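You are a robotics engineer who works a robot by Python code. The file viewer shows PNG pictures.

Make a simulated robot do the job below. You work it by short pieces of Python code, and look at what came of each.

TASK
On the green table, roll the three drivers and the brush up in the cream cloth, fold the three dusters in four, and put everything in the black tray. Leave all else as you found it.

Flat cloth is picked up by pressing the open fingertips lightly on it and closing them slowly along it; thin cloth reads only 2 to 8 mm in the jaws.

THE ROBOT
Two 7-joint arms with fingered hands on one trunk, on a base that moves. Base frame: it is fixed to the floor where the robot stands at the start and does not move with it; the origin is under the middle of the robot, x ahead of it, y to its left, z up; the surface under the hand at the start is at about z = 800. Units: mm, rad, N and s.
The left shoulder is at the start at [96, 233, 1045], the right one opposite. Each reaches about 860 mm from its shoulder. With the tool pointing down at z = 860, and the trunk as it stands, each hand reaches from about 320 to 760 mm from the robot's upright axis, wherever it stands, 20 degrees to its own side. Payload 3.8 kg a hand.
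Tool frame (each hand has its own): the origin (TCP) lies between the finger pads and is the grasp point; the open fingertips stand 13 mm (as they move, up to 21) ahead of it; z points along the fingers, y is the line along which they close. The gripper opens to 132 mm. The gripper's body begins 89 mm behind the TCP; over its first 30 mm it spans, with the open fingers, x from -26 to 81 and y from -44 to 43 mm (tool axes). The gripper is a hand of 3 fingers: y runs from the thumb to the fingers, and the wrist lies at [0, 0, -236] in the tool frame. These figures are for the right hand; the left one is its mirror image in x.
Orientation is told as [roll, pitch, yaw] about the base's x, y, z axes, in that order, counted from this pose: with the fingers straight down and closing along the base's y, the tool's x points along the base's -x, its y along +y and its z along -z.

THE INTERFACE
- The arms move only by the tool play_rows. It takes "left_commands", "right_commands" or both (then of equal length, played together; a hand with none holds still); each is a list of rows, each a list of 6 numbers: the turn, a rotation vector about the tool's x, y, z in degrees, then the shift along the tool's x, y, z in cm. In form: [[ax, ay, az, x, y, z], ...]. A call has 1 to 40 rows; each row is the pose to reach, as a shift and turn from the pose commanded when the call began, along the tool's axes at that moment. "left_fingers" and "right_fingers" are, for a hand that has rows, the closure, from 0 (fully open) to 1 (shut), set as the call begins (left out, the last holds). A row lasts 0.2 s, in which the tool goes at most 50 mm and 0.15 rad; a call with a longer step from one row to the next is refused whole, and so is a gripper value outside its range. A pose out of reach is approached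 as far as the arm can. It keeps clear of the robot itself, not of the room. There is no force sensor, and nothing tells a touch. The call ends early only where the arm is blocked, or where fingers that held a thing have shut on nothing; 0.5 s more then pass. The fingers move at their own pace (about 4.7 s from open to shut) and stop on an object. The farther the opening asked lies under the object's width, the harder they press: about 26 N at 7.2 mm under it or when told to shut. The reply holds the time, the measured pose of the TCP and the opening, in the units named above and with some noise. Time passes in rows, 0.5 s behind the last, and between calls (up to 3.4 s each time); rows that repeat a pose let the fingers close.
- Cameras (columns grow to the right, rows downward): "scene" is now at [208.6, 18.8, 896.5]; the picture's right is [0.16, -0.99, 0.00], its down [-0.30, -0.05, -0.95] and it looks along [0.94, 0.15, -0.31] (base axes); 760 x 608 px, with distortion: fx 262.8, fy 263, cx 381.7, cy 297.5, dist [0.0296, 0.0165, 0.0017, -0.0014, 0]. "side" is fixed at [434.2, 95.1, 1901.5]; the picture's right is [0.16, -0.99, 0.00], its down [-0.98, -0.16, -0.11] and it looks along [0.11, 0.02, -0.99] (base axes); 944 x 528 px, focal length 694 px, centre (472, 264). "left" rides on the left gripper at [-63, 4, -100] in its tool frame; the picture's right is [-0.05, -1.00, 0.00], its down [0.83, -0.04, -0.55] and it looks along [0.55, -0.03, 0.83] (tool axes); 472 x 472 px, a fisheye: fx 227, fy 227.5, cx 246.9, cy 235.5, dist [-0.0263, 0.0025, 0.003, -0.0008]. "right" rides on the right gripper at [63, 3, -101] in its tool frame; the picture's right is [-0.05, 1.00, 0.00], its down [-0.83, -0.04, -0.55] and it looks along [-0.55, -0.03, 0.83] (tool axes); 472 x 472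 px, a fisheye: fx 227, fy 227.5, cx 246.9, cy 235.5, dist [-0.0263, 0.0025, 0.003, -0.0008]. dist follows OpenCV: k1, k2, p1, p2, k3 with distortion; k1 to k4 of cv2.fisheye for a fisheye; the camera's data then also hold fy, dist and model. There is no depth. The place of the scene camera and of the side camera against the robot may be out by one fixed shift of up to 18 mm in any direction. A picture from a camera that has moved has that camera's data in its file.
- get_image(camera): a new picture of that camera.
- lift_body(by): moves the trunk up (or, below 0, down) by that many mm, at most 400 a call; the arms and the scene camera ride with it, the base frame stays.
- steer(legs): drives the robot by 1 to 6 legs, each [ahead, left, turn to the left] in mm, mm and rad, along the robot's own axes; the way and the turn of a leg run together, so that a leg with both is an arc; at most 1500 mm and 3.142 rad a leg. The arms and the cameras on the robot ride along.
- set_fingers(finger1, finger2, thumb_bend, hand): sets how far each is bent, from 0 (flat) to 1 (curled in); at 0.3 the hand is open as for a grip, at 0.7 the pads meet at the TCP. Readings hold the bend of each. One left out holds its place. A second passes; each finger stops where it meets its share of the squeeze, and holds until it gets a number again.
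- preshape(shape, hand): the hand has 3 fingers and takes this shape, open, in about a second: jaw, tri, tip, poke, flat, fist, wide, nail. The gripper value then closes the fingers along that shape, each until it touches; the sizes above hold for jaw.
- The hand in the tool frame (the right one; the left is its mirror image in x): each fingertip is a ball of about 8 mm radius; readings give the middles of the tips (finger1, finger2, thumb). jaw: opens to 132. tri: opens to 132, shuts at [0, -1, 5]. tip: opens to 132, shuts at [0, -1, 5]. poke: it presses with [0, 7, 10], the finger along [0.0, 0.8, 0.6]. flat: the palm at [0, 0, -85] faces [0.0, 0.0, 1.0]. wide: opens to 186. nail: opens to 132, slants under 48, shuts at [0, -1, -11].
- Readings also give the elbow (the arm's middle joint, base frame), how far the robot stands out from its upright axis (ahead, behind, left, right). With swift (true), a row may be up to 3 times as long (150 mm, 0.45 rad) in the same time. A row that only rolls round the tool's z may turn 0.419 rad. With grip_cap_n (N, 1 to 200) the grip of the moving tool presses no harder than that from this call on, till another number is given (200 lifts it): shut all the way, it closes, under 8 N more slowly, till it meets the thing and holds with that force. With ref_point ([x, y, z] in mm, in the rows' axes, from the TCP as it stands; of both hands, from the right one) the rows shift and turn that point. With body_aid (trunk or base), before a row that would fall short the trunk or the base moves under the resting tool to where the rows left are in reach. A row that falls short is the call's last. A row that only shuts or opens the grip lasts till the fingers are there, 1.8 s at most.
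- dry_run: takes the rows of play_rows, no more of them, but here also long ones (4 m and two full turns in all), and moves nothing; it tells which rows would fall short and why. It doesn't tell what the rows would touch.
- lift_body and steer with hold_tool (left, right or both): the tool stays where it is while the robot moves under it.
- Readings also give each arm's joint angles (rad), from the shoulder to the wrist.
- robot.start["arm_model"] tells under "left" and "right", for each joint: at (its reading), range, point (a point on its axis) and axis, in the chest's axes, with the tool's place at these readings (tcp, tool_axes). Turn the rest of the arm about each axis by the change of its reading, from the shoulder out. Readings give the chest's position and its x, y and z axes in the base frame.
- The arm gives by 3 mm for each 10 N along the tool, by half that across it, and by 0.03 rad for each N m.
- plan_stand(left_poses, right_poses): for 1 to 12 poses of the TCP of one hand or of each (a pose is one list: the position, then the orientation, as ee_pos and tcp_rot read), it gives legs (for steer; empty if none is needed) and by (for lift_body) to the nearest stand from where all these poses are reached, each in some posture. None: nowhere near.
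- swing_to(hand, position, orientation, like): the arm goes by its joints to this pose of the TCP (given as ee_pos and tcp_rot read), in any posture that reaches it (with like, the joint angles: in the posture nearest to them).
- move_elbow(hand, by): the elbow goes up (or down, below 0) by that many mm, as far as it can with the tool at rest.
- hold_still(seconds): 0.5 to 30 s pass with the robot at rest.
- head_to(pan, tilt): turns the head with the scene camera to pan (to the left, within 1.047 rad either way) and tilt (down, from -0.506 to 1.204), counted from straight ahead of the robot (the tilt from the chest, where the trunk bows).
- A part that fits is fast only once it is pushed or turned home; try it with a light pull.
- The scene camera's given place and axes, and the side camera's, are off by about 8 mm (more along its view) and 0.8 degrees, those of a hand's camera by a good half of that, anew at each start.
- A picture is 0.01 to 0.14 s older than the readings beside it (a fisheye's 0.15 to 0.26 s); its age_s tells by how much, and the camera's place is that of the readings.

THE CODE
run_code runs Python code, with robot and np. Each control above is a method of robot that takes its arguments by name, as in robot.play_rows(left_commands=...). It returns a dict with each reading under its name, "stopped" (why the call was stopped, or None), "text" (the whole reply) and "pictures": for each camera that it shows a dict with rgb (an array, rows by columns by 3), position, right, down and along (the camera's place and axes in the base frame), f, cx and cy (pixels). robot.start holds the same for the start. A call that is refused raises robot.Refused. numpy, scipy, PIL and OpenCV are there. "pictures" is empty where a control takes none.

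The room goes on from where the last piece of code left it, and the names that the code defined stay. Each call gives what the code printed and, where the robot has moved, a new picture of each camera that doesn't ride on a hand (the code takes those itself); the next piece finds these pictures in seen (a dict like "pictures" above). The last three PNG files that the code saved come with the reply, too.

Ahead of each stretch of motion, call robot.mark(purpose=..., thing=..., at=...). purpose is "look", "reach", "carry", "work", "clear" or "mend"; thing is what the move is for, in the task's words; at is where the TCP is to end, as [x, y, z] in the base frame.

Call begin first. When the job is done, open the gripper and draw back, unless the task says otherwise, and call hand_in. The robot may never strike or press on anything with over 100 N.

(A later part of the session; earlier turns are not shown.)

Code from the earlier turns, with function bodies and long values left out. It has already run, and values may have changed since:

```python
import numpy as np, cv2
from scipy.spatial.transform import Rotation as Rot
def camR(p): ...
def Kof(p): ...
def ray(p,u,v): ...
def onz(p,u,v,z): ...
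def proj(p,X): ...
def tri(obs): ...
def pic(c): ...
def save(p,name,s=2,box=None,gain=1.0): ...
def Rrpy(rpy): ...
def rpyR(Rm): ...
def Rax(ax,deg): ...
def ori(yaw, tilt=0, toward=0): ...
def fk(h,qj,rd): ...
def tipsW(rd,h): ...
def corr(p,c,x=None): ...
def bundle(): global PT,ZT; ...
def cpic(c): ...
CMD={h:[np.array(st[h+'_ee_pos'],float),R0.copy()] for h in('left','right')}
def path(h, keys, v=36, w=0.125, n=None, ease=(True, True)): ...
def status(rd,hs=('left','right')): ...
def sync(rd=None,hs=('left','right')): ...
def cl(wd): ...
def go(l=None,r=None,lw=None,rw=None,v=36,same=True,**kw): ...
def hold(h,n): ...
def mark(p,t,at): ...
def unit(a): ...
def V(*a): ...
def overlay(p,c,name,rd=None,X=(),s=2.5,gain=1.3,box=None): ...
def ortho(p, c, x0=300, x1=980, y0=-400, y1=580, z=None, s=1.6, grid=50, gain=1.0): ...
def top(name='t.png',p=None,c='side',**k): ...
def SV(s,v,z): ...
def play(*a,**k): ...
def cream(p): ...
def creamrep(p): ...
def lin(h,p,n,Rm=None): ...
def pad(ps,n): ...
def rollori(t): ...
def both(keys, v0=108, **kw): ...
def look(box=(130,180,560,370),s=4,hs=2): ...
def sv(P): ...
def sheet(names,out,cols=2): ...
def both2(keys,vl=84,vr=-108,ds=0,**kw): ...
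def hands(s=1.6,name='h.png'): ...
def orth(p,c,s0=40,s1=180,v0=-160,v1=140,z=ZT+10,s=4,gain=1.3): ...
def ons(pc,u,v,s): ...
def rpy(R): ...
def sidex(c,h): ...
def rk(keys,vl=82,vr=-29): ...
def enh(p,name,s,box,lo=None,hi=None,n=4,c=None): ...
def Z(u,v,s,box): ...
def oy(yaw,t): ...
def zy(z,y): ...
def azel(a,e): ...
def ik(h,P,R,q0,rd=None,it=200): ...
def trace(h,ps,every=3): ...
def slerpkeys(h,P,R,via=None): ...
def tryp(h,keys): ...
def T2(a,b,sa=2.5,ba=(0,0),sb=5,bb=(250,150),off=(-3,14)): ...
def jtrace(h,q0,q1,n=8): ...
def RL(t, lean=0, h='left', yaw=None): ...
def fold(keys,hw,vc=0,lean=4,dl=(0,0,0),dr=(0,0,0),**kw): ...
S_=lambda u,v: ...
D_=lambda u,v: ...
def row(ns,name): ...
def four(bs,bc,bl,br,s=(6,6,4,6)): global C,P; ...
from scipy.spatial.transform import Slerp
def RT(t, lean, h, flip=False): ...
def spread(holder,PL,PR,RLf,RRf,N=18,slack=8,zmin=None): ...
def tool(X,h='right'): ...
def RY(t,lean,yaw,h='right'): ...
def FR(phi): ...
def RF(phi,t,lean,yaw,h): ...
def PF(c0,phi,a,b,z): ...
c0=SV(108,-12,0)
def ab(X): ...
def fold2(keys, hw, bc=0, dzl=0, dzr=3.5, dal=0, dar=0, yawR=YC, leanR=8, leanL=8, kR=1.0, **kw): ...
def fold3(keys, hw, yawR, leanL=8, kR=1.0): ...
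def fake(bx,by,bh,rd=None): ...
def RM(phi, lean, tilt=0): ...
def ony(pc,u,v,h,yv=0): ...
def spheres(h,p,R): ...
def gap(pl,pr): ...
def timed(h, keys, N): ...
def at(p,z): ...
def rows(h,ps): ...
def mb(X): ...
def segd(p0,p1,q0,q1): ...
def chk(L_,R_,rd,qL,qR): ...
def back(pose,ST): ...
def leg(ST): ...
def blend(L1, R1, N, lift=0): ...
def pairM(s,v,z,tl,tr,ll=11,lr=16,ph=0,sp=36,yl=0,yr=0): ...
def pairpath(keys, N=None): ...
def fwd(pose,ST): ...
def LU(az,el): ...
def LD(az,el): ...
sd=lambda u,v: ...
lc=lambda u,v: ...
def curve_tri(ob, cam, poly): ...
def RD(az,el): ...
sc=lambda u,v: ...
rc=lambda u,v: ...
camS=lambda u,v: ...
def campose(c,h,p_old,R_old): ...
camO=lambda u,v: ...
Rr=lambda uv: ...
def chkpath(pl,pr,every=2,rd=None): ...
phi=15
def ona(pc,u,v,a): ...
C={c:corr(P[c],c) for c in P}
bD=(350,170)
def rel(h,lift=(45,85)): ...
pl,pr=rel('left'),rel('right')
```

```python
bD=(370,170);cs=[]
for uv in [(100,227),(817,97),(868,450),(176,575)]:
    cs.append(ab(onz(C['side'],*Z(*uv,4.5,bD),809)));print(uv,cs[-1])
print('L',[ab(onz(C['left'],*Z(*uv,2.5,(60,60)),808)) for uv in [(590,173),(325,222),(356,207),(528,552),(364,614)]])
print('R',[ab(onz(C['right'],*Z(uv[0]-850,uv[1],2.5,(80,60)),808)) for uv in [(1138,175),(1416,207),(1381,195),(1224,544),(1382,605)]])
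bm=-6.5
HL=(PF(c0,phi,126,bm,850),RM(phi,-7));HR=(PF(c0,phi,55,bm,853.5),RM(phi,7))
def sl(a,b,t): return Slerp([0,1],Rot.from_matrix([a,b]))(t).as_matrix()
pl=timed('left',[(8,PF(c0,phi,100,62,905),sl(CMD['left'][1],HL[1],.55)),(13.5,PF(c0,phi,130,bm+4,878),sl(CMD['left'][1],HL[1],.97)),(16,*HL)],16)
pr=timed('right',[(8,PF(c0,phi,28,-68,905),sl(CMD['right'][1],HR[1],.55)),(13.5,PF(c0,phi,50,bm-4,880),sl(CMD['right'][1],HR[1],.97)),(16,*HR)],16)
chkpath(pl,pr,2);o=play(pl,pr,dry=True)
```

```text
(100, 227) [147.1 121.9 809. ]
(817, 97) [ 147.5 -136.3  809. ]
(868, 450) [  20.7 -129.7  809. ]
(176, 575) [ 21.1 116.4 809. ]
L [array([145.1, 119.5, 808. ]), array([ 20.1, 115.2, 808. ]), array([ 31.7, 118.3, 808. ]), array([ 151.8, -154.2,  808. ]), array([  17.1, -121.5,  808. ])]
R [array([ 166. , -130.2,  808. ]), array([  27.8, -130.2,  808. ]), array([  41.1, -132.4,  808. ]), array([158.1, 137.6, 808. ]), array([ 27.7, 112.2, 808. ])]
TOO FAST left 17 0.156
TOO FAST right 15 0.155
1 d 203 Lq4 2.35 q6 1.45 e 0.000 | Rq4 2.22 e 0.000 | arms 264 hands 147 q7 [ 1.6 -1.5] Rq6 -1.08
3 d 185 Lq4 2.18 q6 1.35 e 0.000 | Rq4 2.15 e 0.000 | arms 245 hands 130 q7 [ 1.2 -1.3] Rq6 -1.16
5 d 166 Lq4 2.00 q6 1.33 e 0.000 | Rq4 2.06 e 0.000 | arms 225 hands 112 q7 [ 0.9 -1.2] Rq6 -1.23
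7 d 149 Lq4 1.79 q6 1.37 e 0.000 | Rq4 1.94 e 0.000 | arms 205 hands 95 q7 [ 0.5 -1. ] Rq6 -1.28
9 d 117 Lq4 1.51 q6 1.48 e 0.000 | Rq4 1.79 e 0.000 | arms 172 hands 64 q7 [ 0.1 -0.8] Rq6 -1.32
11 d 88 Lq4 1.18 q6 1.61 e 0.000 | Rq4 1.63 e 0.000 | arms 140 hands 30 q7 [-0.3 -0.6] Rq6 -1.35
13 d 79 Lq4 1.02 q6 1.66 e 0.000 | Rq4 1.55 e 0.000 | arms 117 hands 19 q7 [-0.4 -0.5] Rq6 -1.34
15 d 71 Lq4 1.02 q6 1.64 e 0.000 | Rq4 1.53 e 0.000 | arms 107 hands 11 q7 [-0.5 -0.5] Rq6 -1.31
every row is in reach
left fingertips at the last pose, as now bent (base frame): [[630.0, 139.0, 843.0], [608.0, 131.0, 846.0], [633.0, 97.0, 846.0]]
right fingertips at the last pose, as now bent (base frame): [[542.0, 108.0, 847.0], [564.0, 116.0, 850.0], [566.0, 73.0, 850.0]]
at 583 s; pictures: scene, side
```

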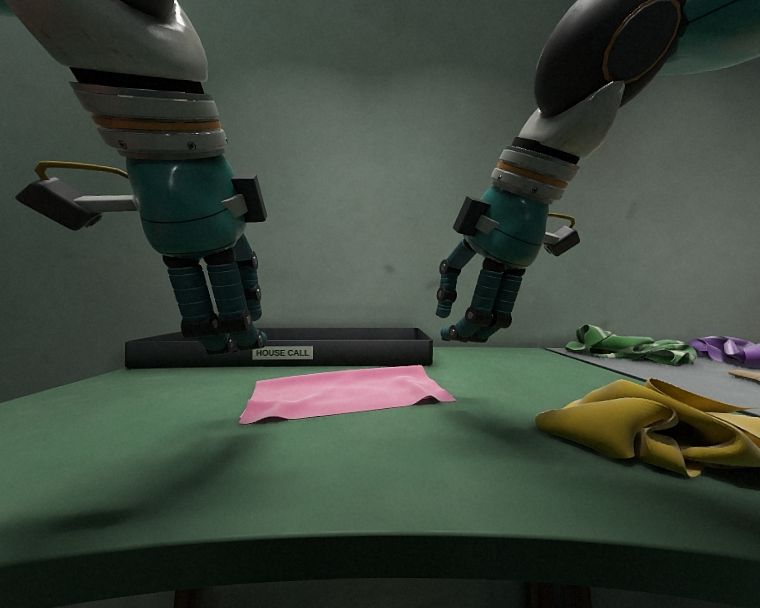

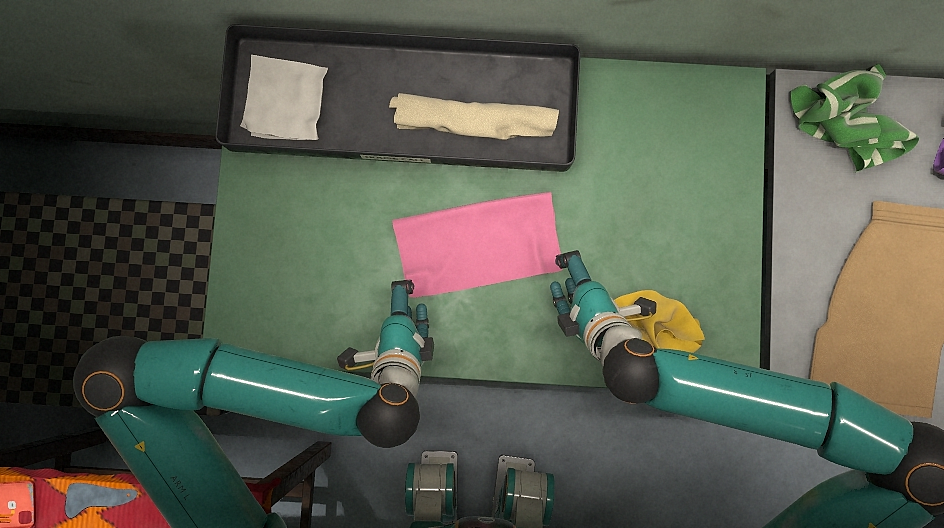

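```python
GL=(PF(c0,phi,126.5,bm,815.5),RM(phi,-7));GR=(PF(c0,phi,55.5,bm,819),RM(phi,7))
pl=timed('left',[(8.5,PF(c0,phi,100,62,903),sl(CMD['left'][1],GL[1],.55)),(15,PF(c0,phi,130,bm+4,870),sl(CMD['left'][1],GL[1],.97)),(18,PF(c0,phi,126.5,bm,832),GL[1]),(21,*GL)],21)
pr=timed('right',[(8.5,PF(c0,phi,28,-68,903),sl(CMD['right'][1],GR[1],.55)),(15,PF(c0,phi,50,bm-4,873),sl(CMD['right'][1],GR[1],.97)),(18,PF(c0,phi,55.5,bm,835.5),GR[1]),(21,*GR)],21)
print(gap(pl,pr));o=play(pl,pr,dry=True)
if 'every row' in o['text']:
    mark('reach','pink duster: its mid-line for the second fold',GR[0])
    o=play(pl,pr,lw=36,rw=36)
    four((370,170,590,320),(230,300,490,440),(120,120,380,330),(120,120,380,330),s=(4,3.5,3.3,3.3))
```

```text
[155, 147, 139, 130, 122, 114, 106, 99, 91, 77, 61, 45, 33, 25, 21, 17, 13, 11, 11, 11, 11]
every row is in reach
left fingertips at the last pose, as now bent (base frame): [[631.0, 139.0, 809.0], [608.0, 131.0, 812.0], [633.0, 97.0, 811.0]]
right fingertips at the last pose, as now bent (base frame): [[542.0, 108.0, 813.0], [564.0, 116.0, 815.0], [567.0, 74.0, 815.0]]
left [627.0, 117.0, 818.2] err [0.4 0.4 2.7] [-0.  -0.2  0.1] w 37.0 tips [[-11.3, 25.7, 4.9], [12.6, 26.6, 5.7], [0.4, -27.3, 4.5]] q [2.09, 0.63, -1.38, 1.03, -1.38, 1.6, -0.46]
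right [559.1, 93.8, 821.3] err [-0.5  0.9  2.3] [-0.1 -0.1 -0.1] w 36.4 tips [[11.5, 25.4, 3.8], [-12.0, 25.6, 5.0], [-0.1, -27.2, 4.2]] q [2.31, 0.65, -1.66, 1.53, 1.74, -1.26, -0.48]
at 587 s; pictures: scene, side, a.png, b.png
```

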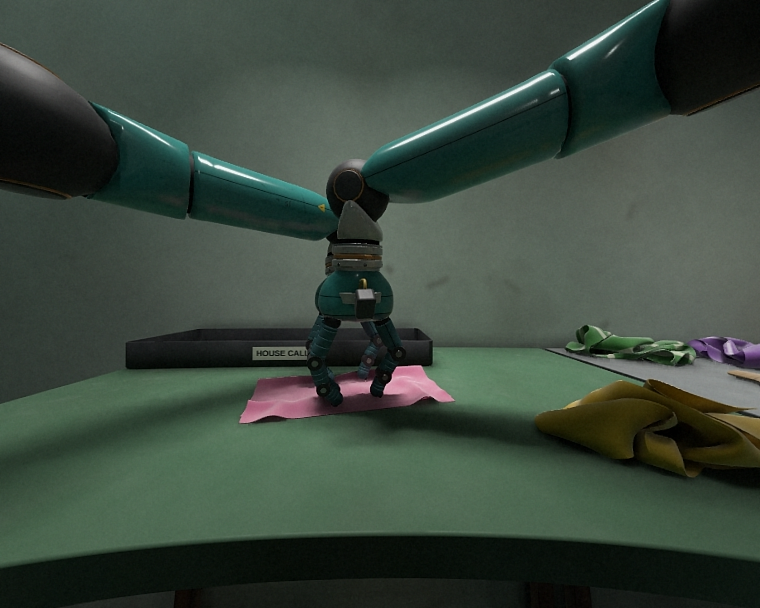

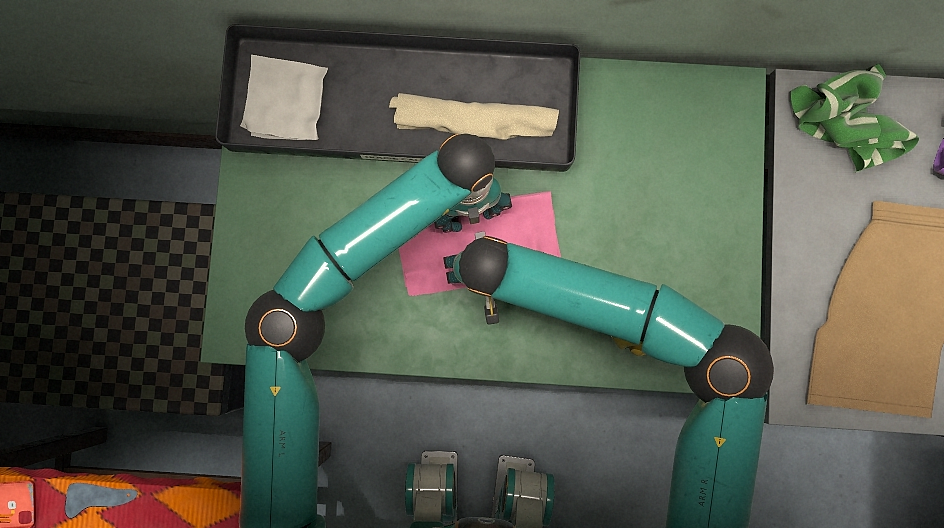

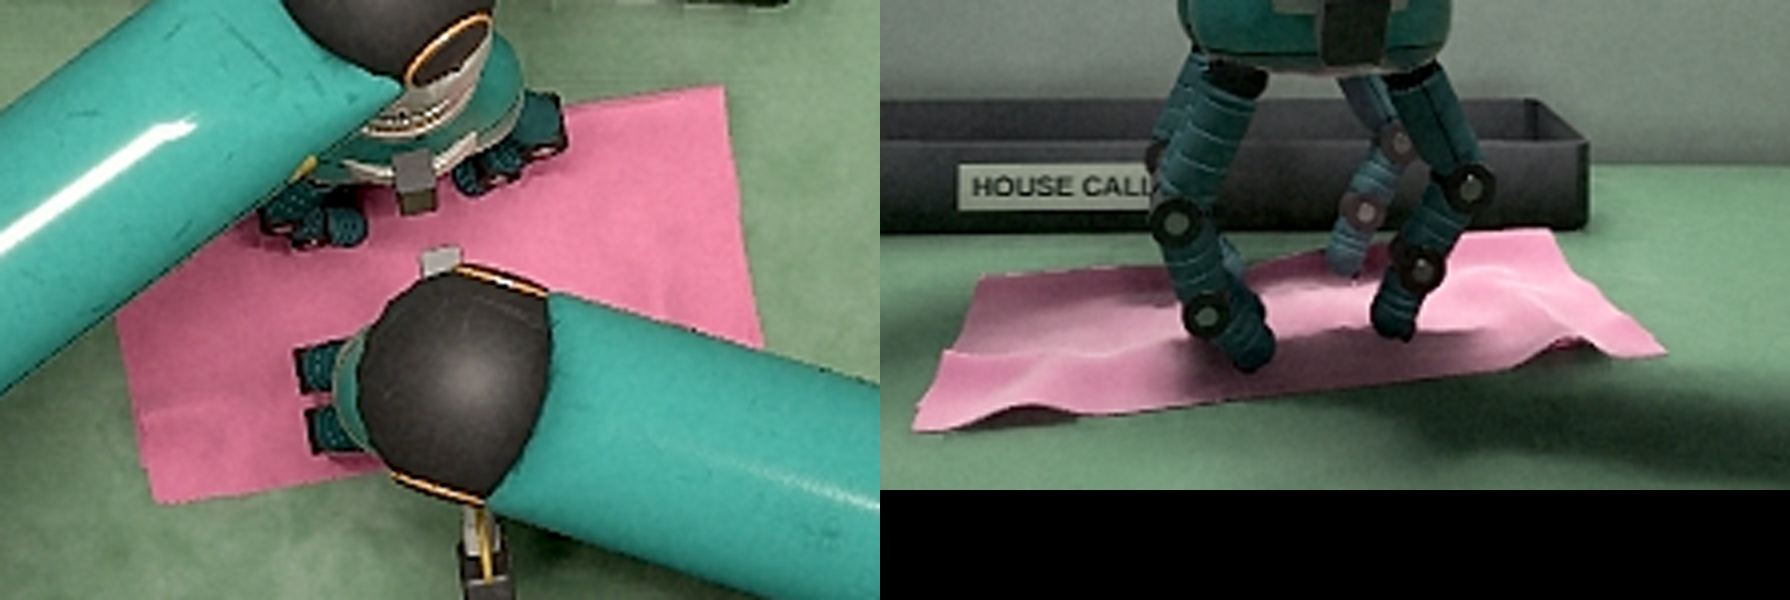

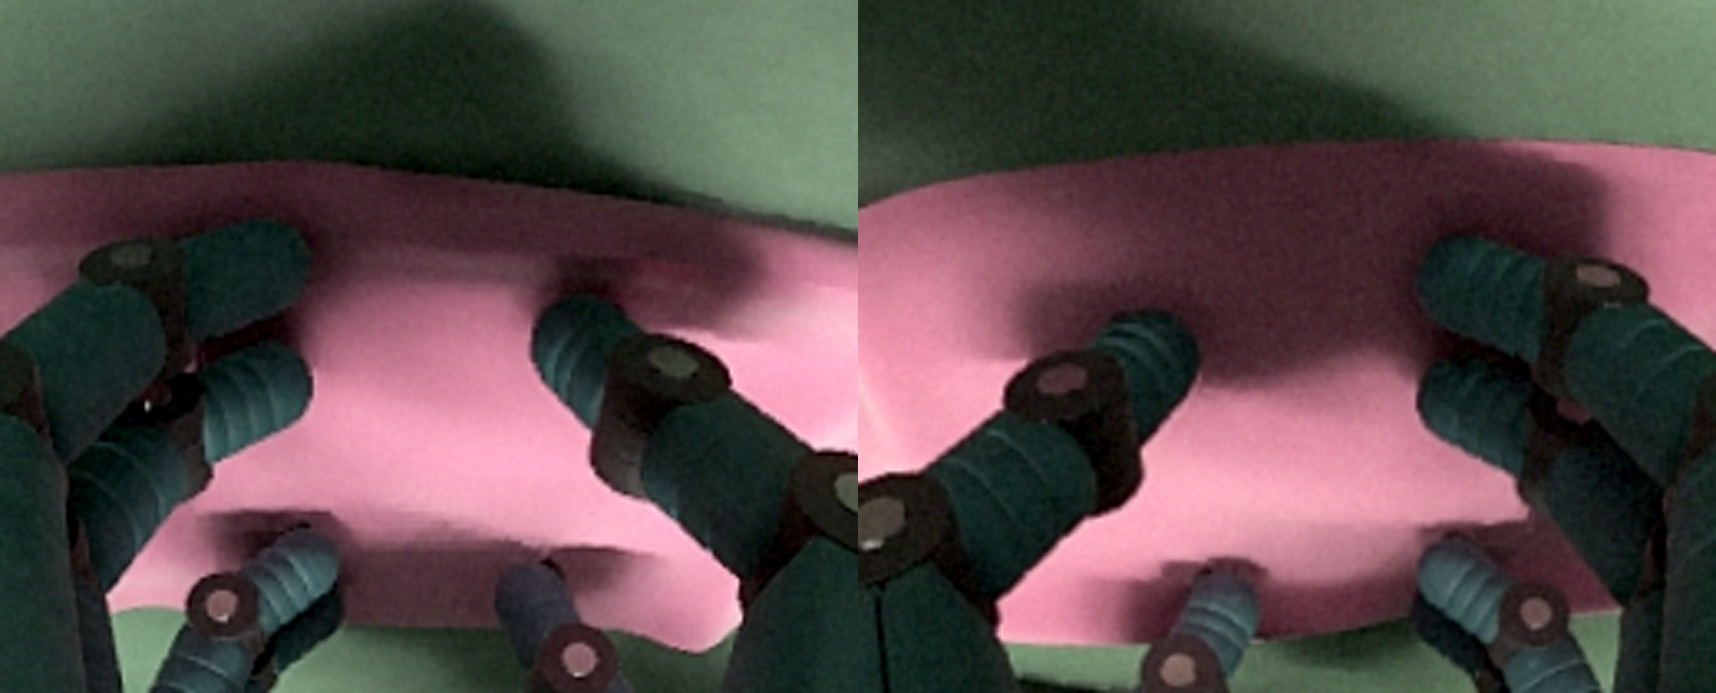

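```python
mark('work','pink duster: pinch its mid-line',GR[0])
o=play([GL]*7,[GR]*7,lw=0,rw=0,grip_cap_n=20)
four((370,170,590,320),(230,300,490,440),(120,120,380,330),(120,120,380,330),s=(4,3.5,3.3,3.3))
```

```text
left [626.3, 115.2, 817.9] err [-0.3 -1.4  2.4] [-0.2 -0.2  0. ] w 0.0 tips [[-11.8, 9.8, 4.5], [12.0, 6.5, 5.6], [0.3, -6.8, 4.1]] q [2.09, 0.63, -1.38, 1.04, -1.38, 1.6, -0.46]
right [560.7, 93.6, 821.4] err [1.1 0.7 2.4] [-0.1 -0.5 -0.1] w 0.0 tips [[11.4, 7.3, 4.9], [-12.5, 6.7, 5.2], [0.0, -4.5, 4.8]] q [2.31, 0.65, -1.66, 1.53, 1.74, -1.26, -0.47]
at 592 s; pictures: scene, side, a.png, b.png
```

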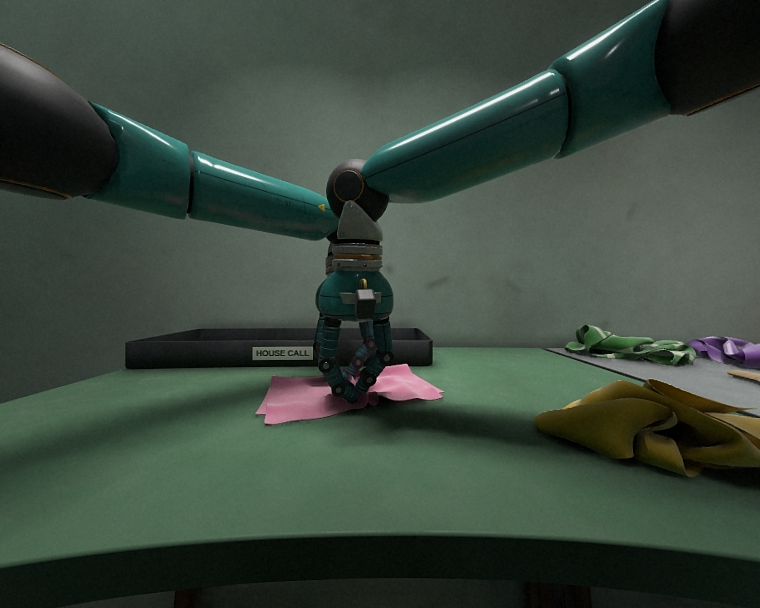

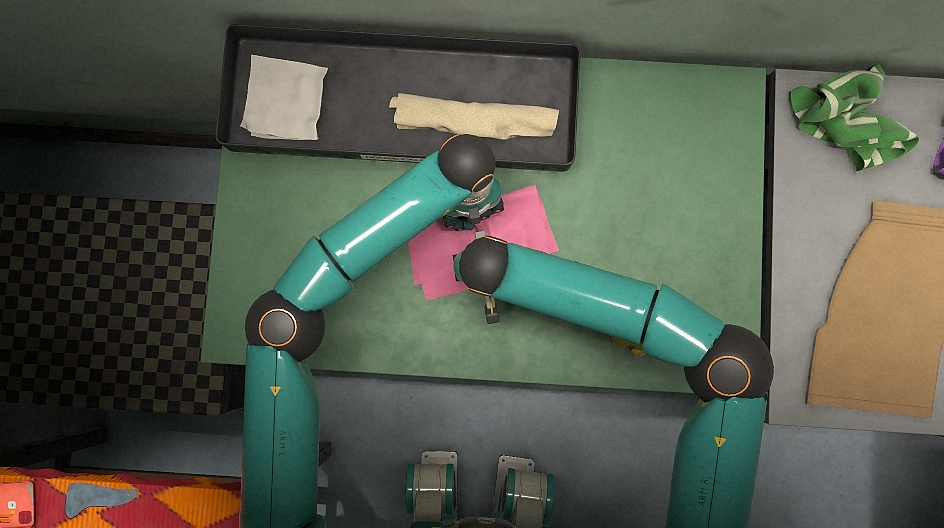

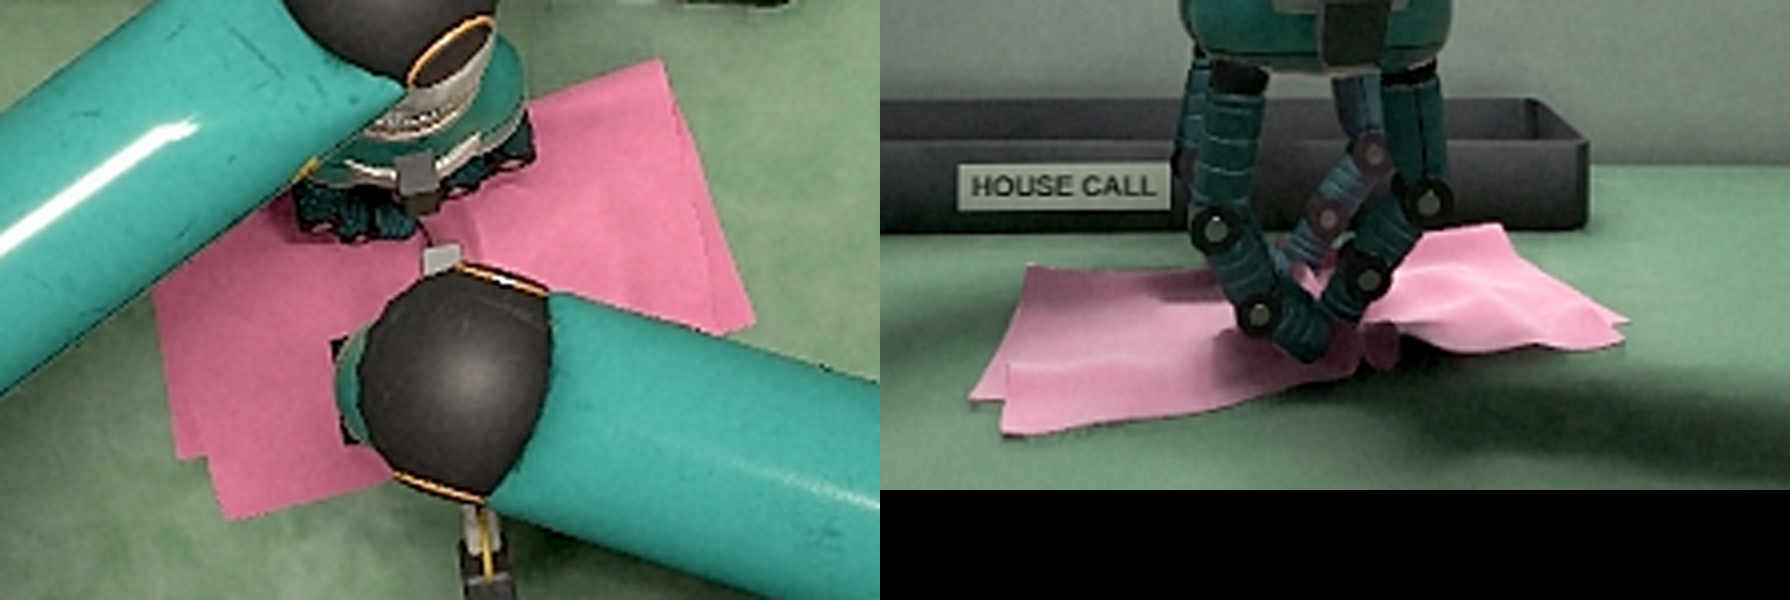

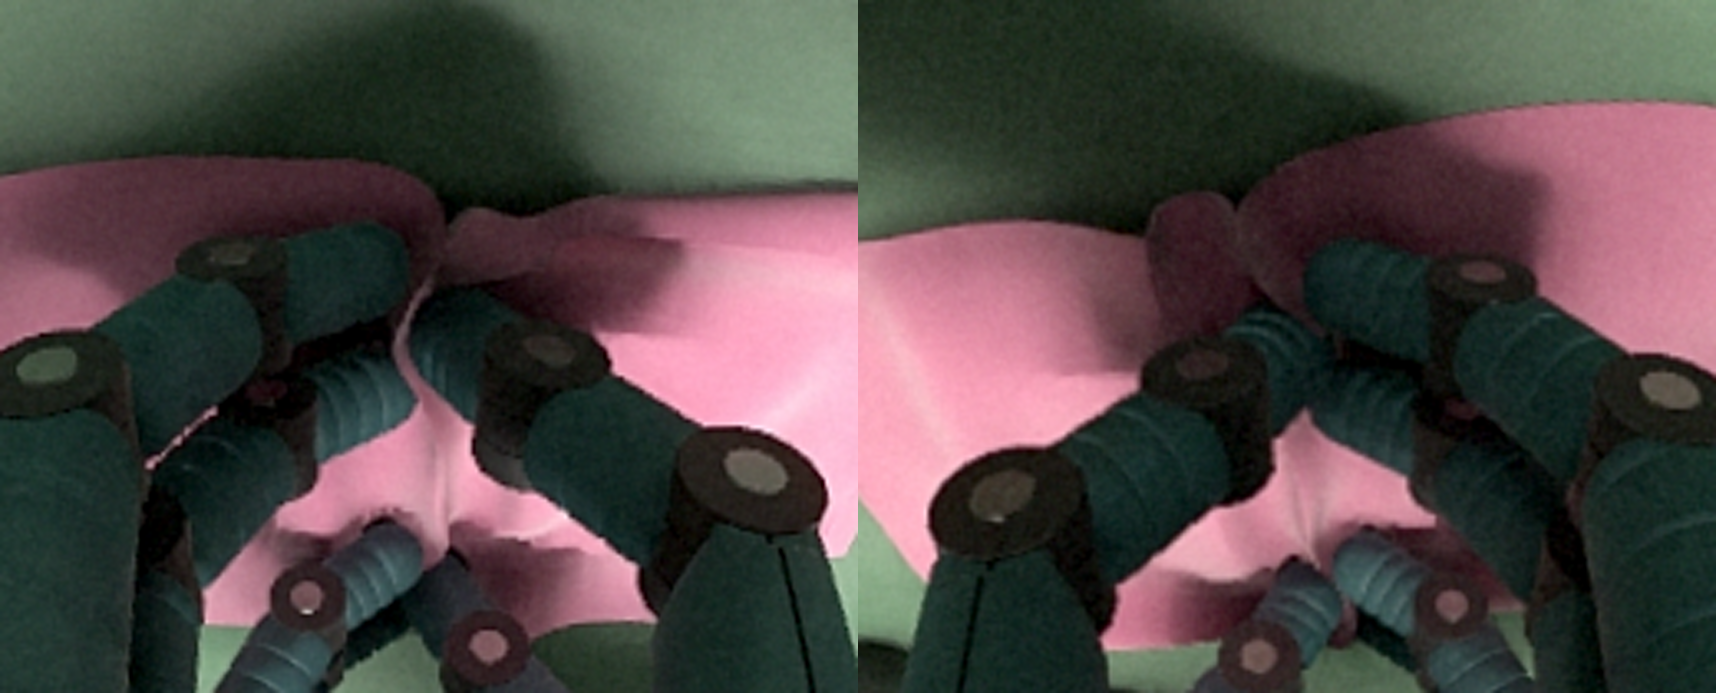

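```python
up=lambda G,d:(G[0]+V(0,0,d),G[1])
mark('work','pink duster: lift its mid-line so that it folds in four',GR[0]+V(0,0,45))
pl=timed('left',[(2,*up(GL,12)),(5,*up(GL,45))],5);pr=timed('right',[(2,*up(GR,12)),(5,*up(GR,45))],5)
o=play(pl,pr)
four((370,170,590,320),(270,320,450,440),(120,100,380,330),(120,100,380,330),s=(3,6,3.3,3.3))
```

```text
left [625.6, 115.7, 860.0] err [-1.  -0.9 -0.5] [-0.3 -0.1  0. ] w 0.0 tips [[-11.8, 9.8, 4.5], [12.0, 6.5, 5.6], [0.3, -6.8, 4.1]] q [2.15, 0.64, -1.35, 1.02, -1.35, 1.66, -0.46]
right [560.4, 93.4, 863.9] err [ 0.8  0.5 -0.1] [-0.1 -0.2 -0. ] w 0.0 tips [[11.4, 7.3, 4.9], [-12.5, 6.7, 5.2], [0.3, -4.1, 4.3]] q [2.36, 0.67, -1.61, 1.52, 1.79, -1.34, -0.5]
at 594 s; pictures: scene, side, a.png, b.png
```

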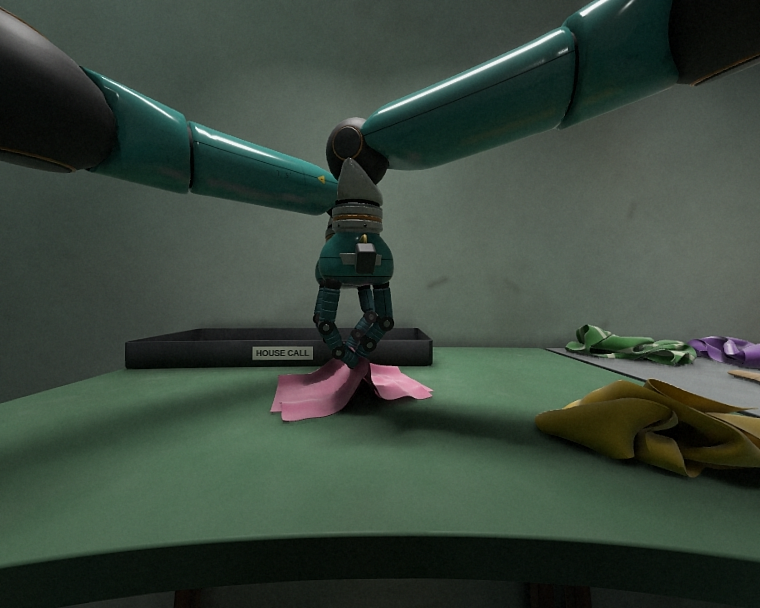

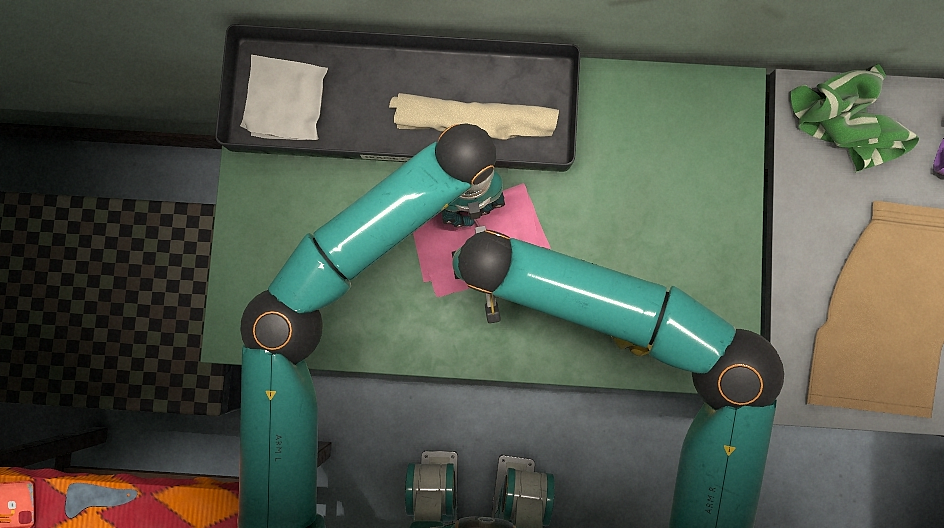

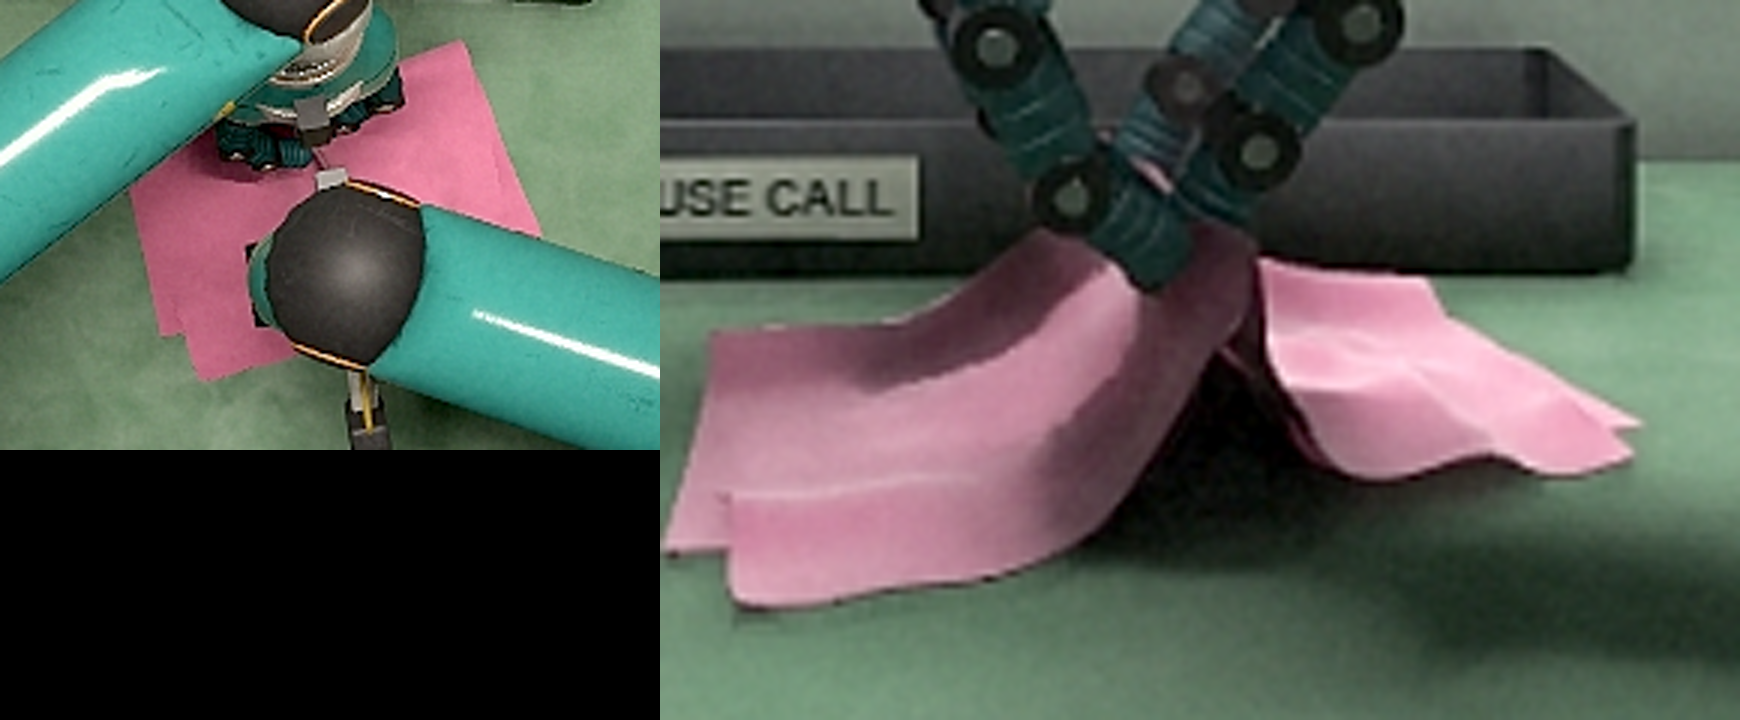

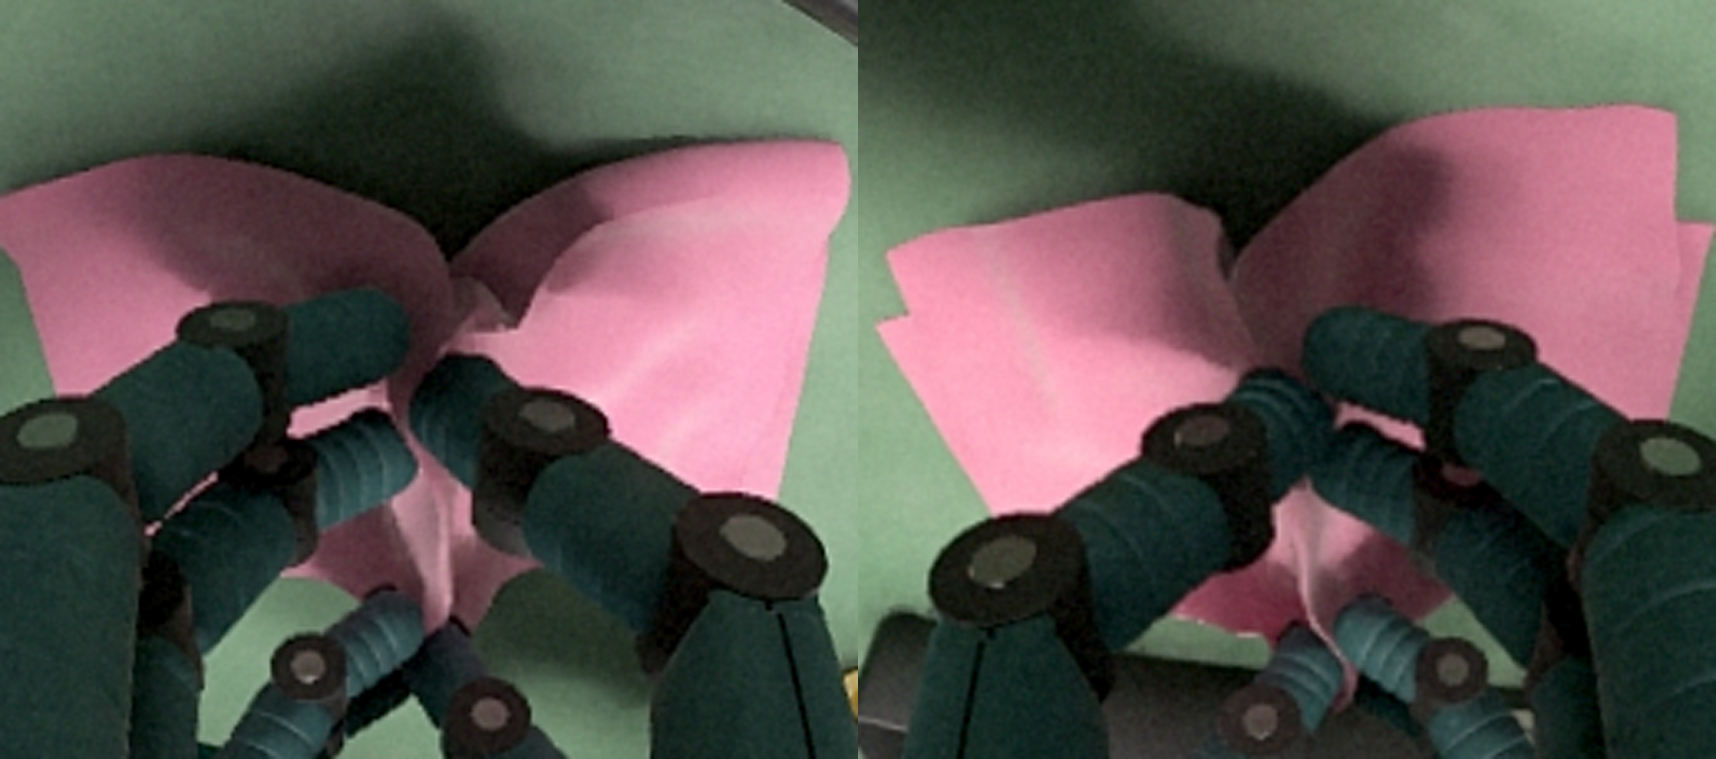

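```python
pl=timed('left',[(4,*up(GL,105)),(8,*up(GL,160))],8);pr=timed('right',[(4,*up(GR,105)),(8,*up(GR,160))],8)
mark('work','pink duster: lift its mid-line so that it folds in four',pr[-1][0])
o=play(pl,pr)
```

```text
left [626.4, 116.3, 974.9] err [-0.2 -0.3 -0.6] [-0.2 -0.   0.1] w 0.0 tips [[-11.8, 9.8, 4.5], [12.0, 6.5, 5.6], [0.3, -6.8, 4.1]] q [2.33, 0.6, -1.31, 0.83, -1.3, 1.87, -0.52]
right [560.1, 93.3, 979.4] err [0.5 0.4 0.4] [-0.1 -0.   0.1] w 0.0 tips [[11.4, 7.3, 4.9], [-12.5, 6.7, 5.2], [0.3, -4.1, 4.3]] q [2.52, 0.69, -1.54, 1.38, 1.94, -1.52, -0.6]
at 596 s; pictures: scene, side
```

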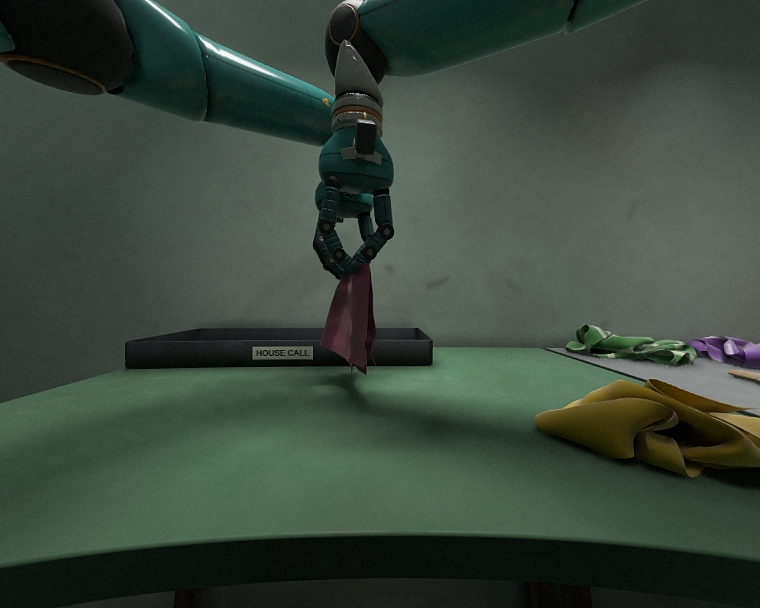

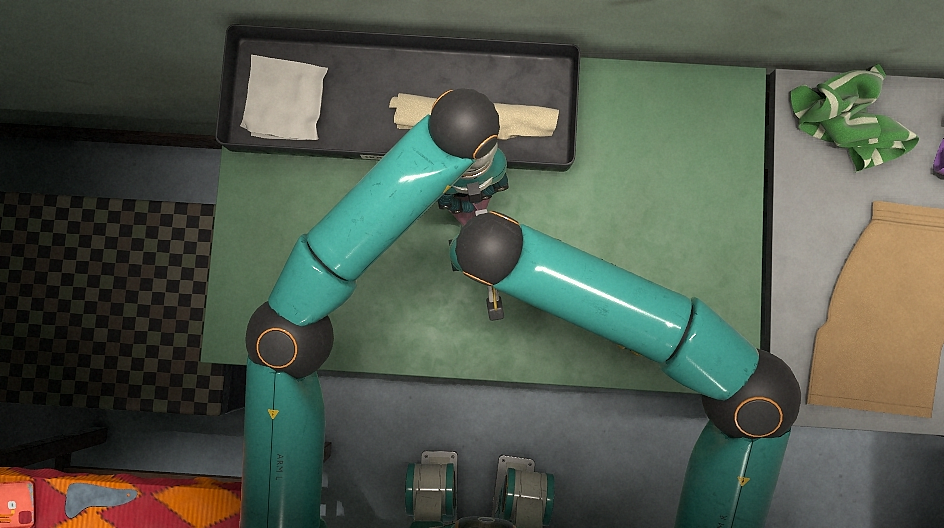

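```python
four((370,170,590,320),(290,230,430,400),(120,50,380,330),(120,50,380,330),s=(3,6,3.3,3.3))
```

```text
at 600 s; pictures: a.png, b.png
```

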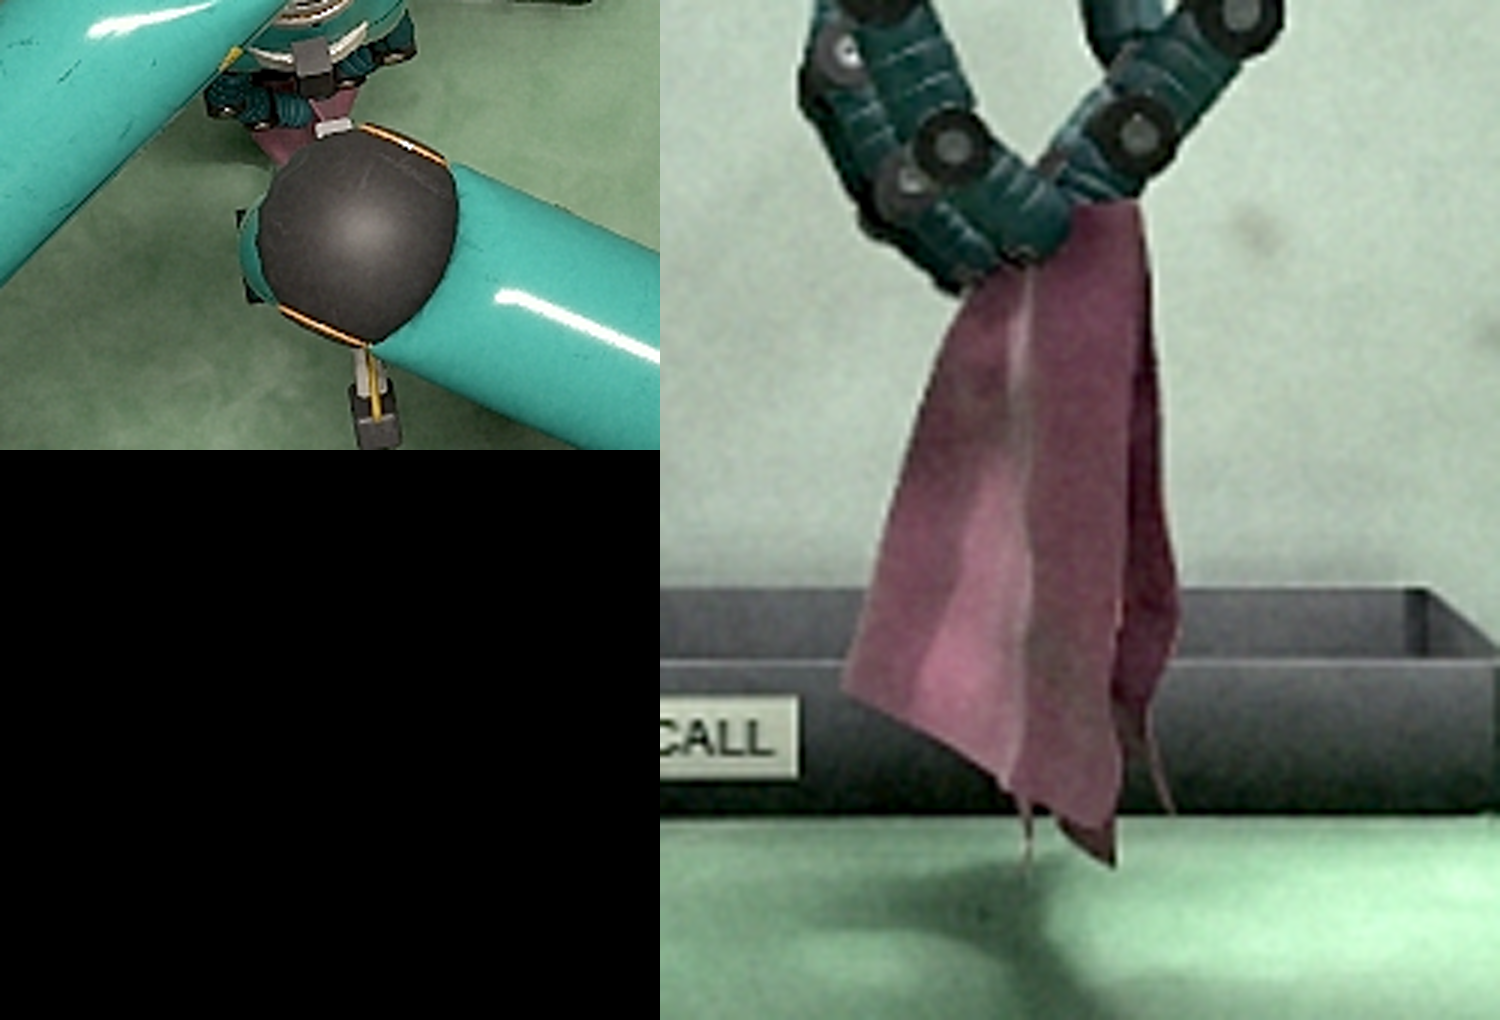

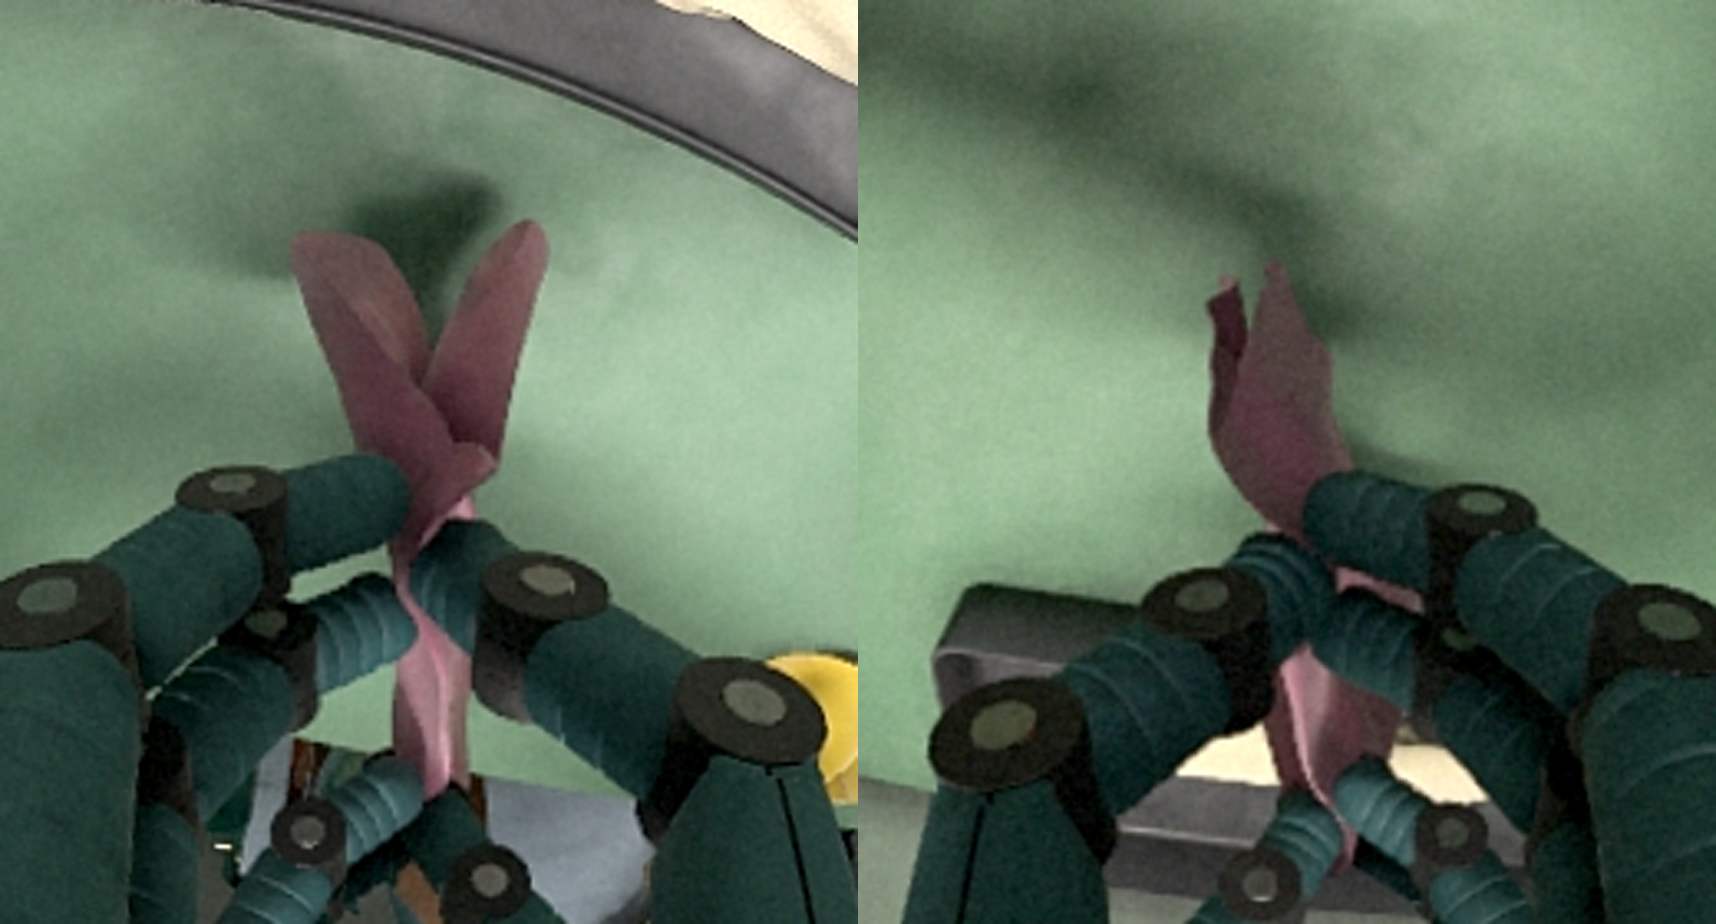

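```python
S_=lambda u,v:(C['scene'],*Z(u-660,v,6,(290,230)));Lc=lambda u,v:(C['left'],*Z(u,v,3.3,(120,50)));Rc=lambda u,v:(C['right'],*Z(u-858,v,3.3,(120,50)))
for n,obs in [('far left',[S_(843,690),Lc(293,240)]),('near outer L',[S_(1115,830),Rc(1275,260)]),('near R',[S_(1172,812),Rc(1228,275)]),('low',[S_(1115,868),Rc(1275,260)])]:
    X,r=tri(obs);print(n,ab(X),np.round(r,1))
print('far right',ab(onz(C['left'],*Lc(535,222)[1:],853)),ab(onz(C['left'],*Lc(293,240)[1:],853)))
print('inner',ona(C['scene'],*S_(1028,878)[1:],50))
enh(pic('side'),'a.png',4,(220,30,470,170),n=3,c='side')
for n,uv,z in [('white',(251,55),818),('white',(327,67),818),('white',(317,139),818),('white',(241,127),818),('roll',(399,93),830),('roll',(389,105),825),('roll',(397,128),825)]: print(n,sv(onz(C['side'],*uv,z)))
```

```text
far left [154.3  31.4 860.9] [1.1 1.1]
near outer L [ 32.  -14.7 853.1] [2.3 2.3]
near R [ 35.5 -27.9 854.8] [1.6 1.6]
low [ 33.9 -15.  845. ] [2.4 2.4]
far right [162.1 -36.9 853. ] [152.5  31.6 853. ]
inner [ 50.   -2.3 839.3]
white [467.6 394.6 818. ]
white [457.7 270.2 818. ]
white [337.8 273.8 818. ]
white [347.4 396.8 818. ]
roll [419.8 148.8 830. ]
roll [400.5 163.5 825. ]
roll [364.1 147.3 825. ]
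at 605 s; pictures: a.png
```

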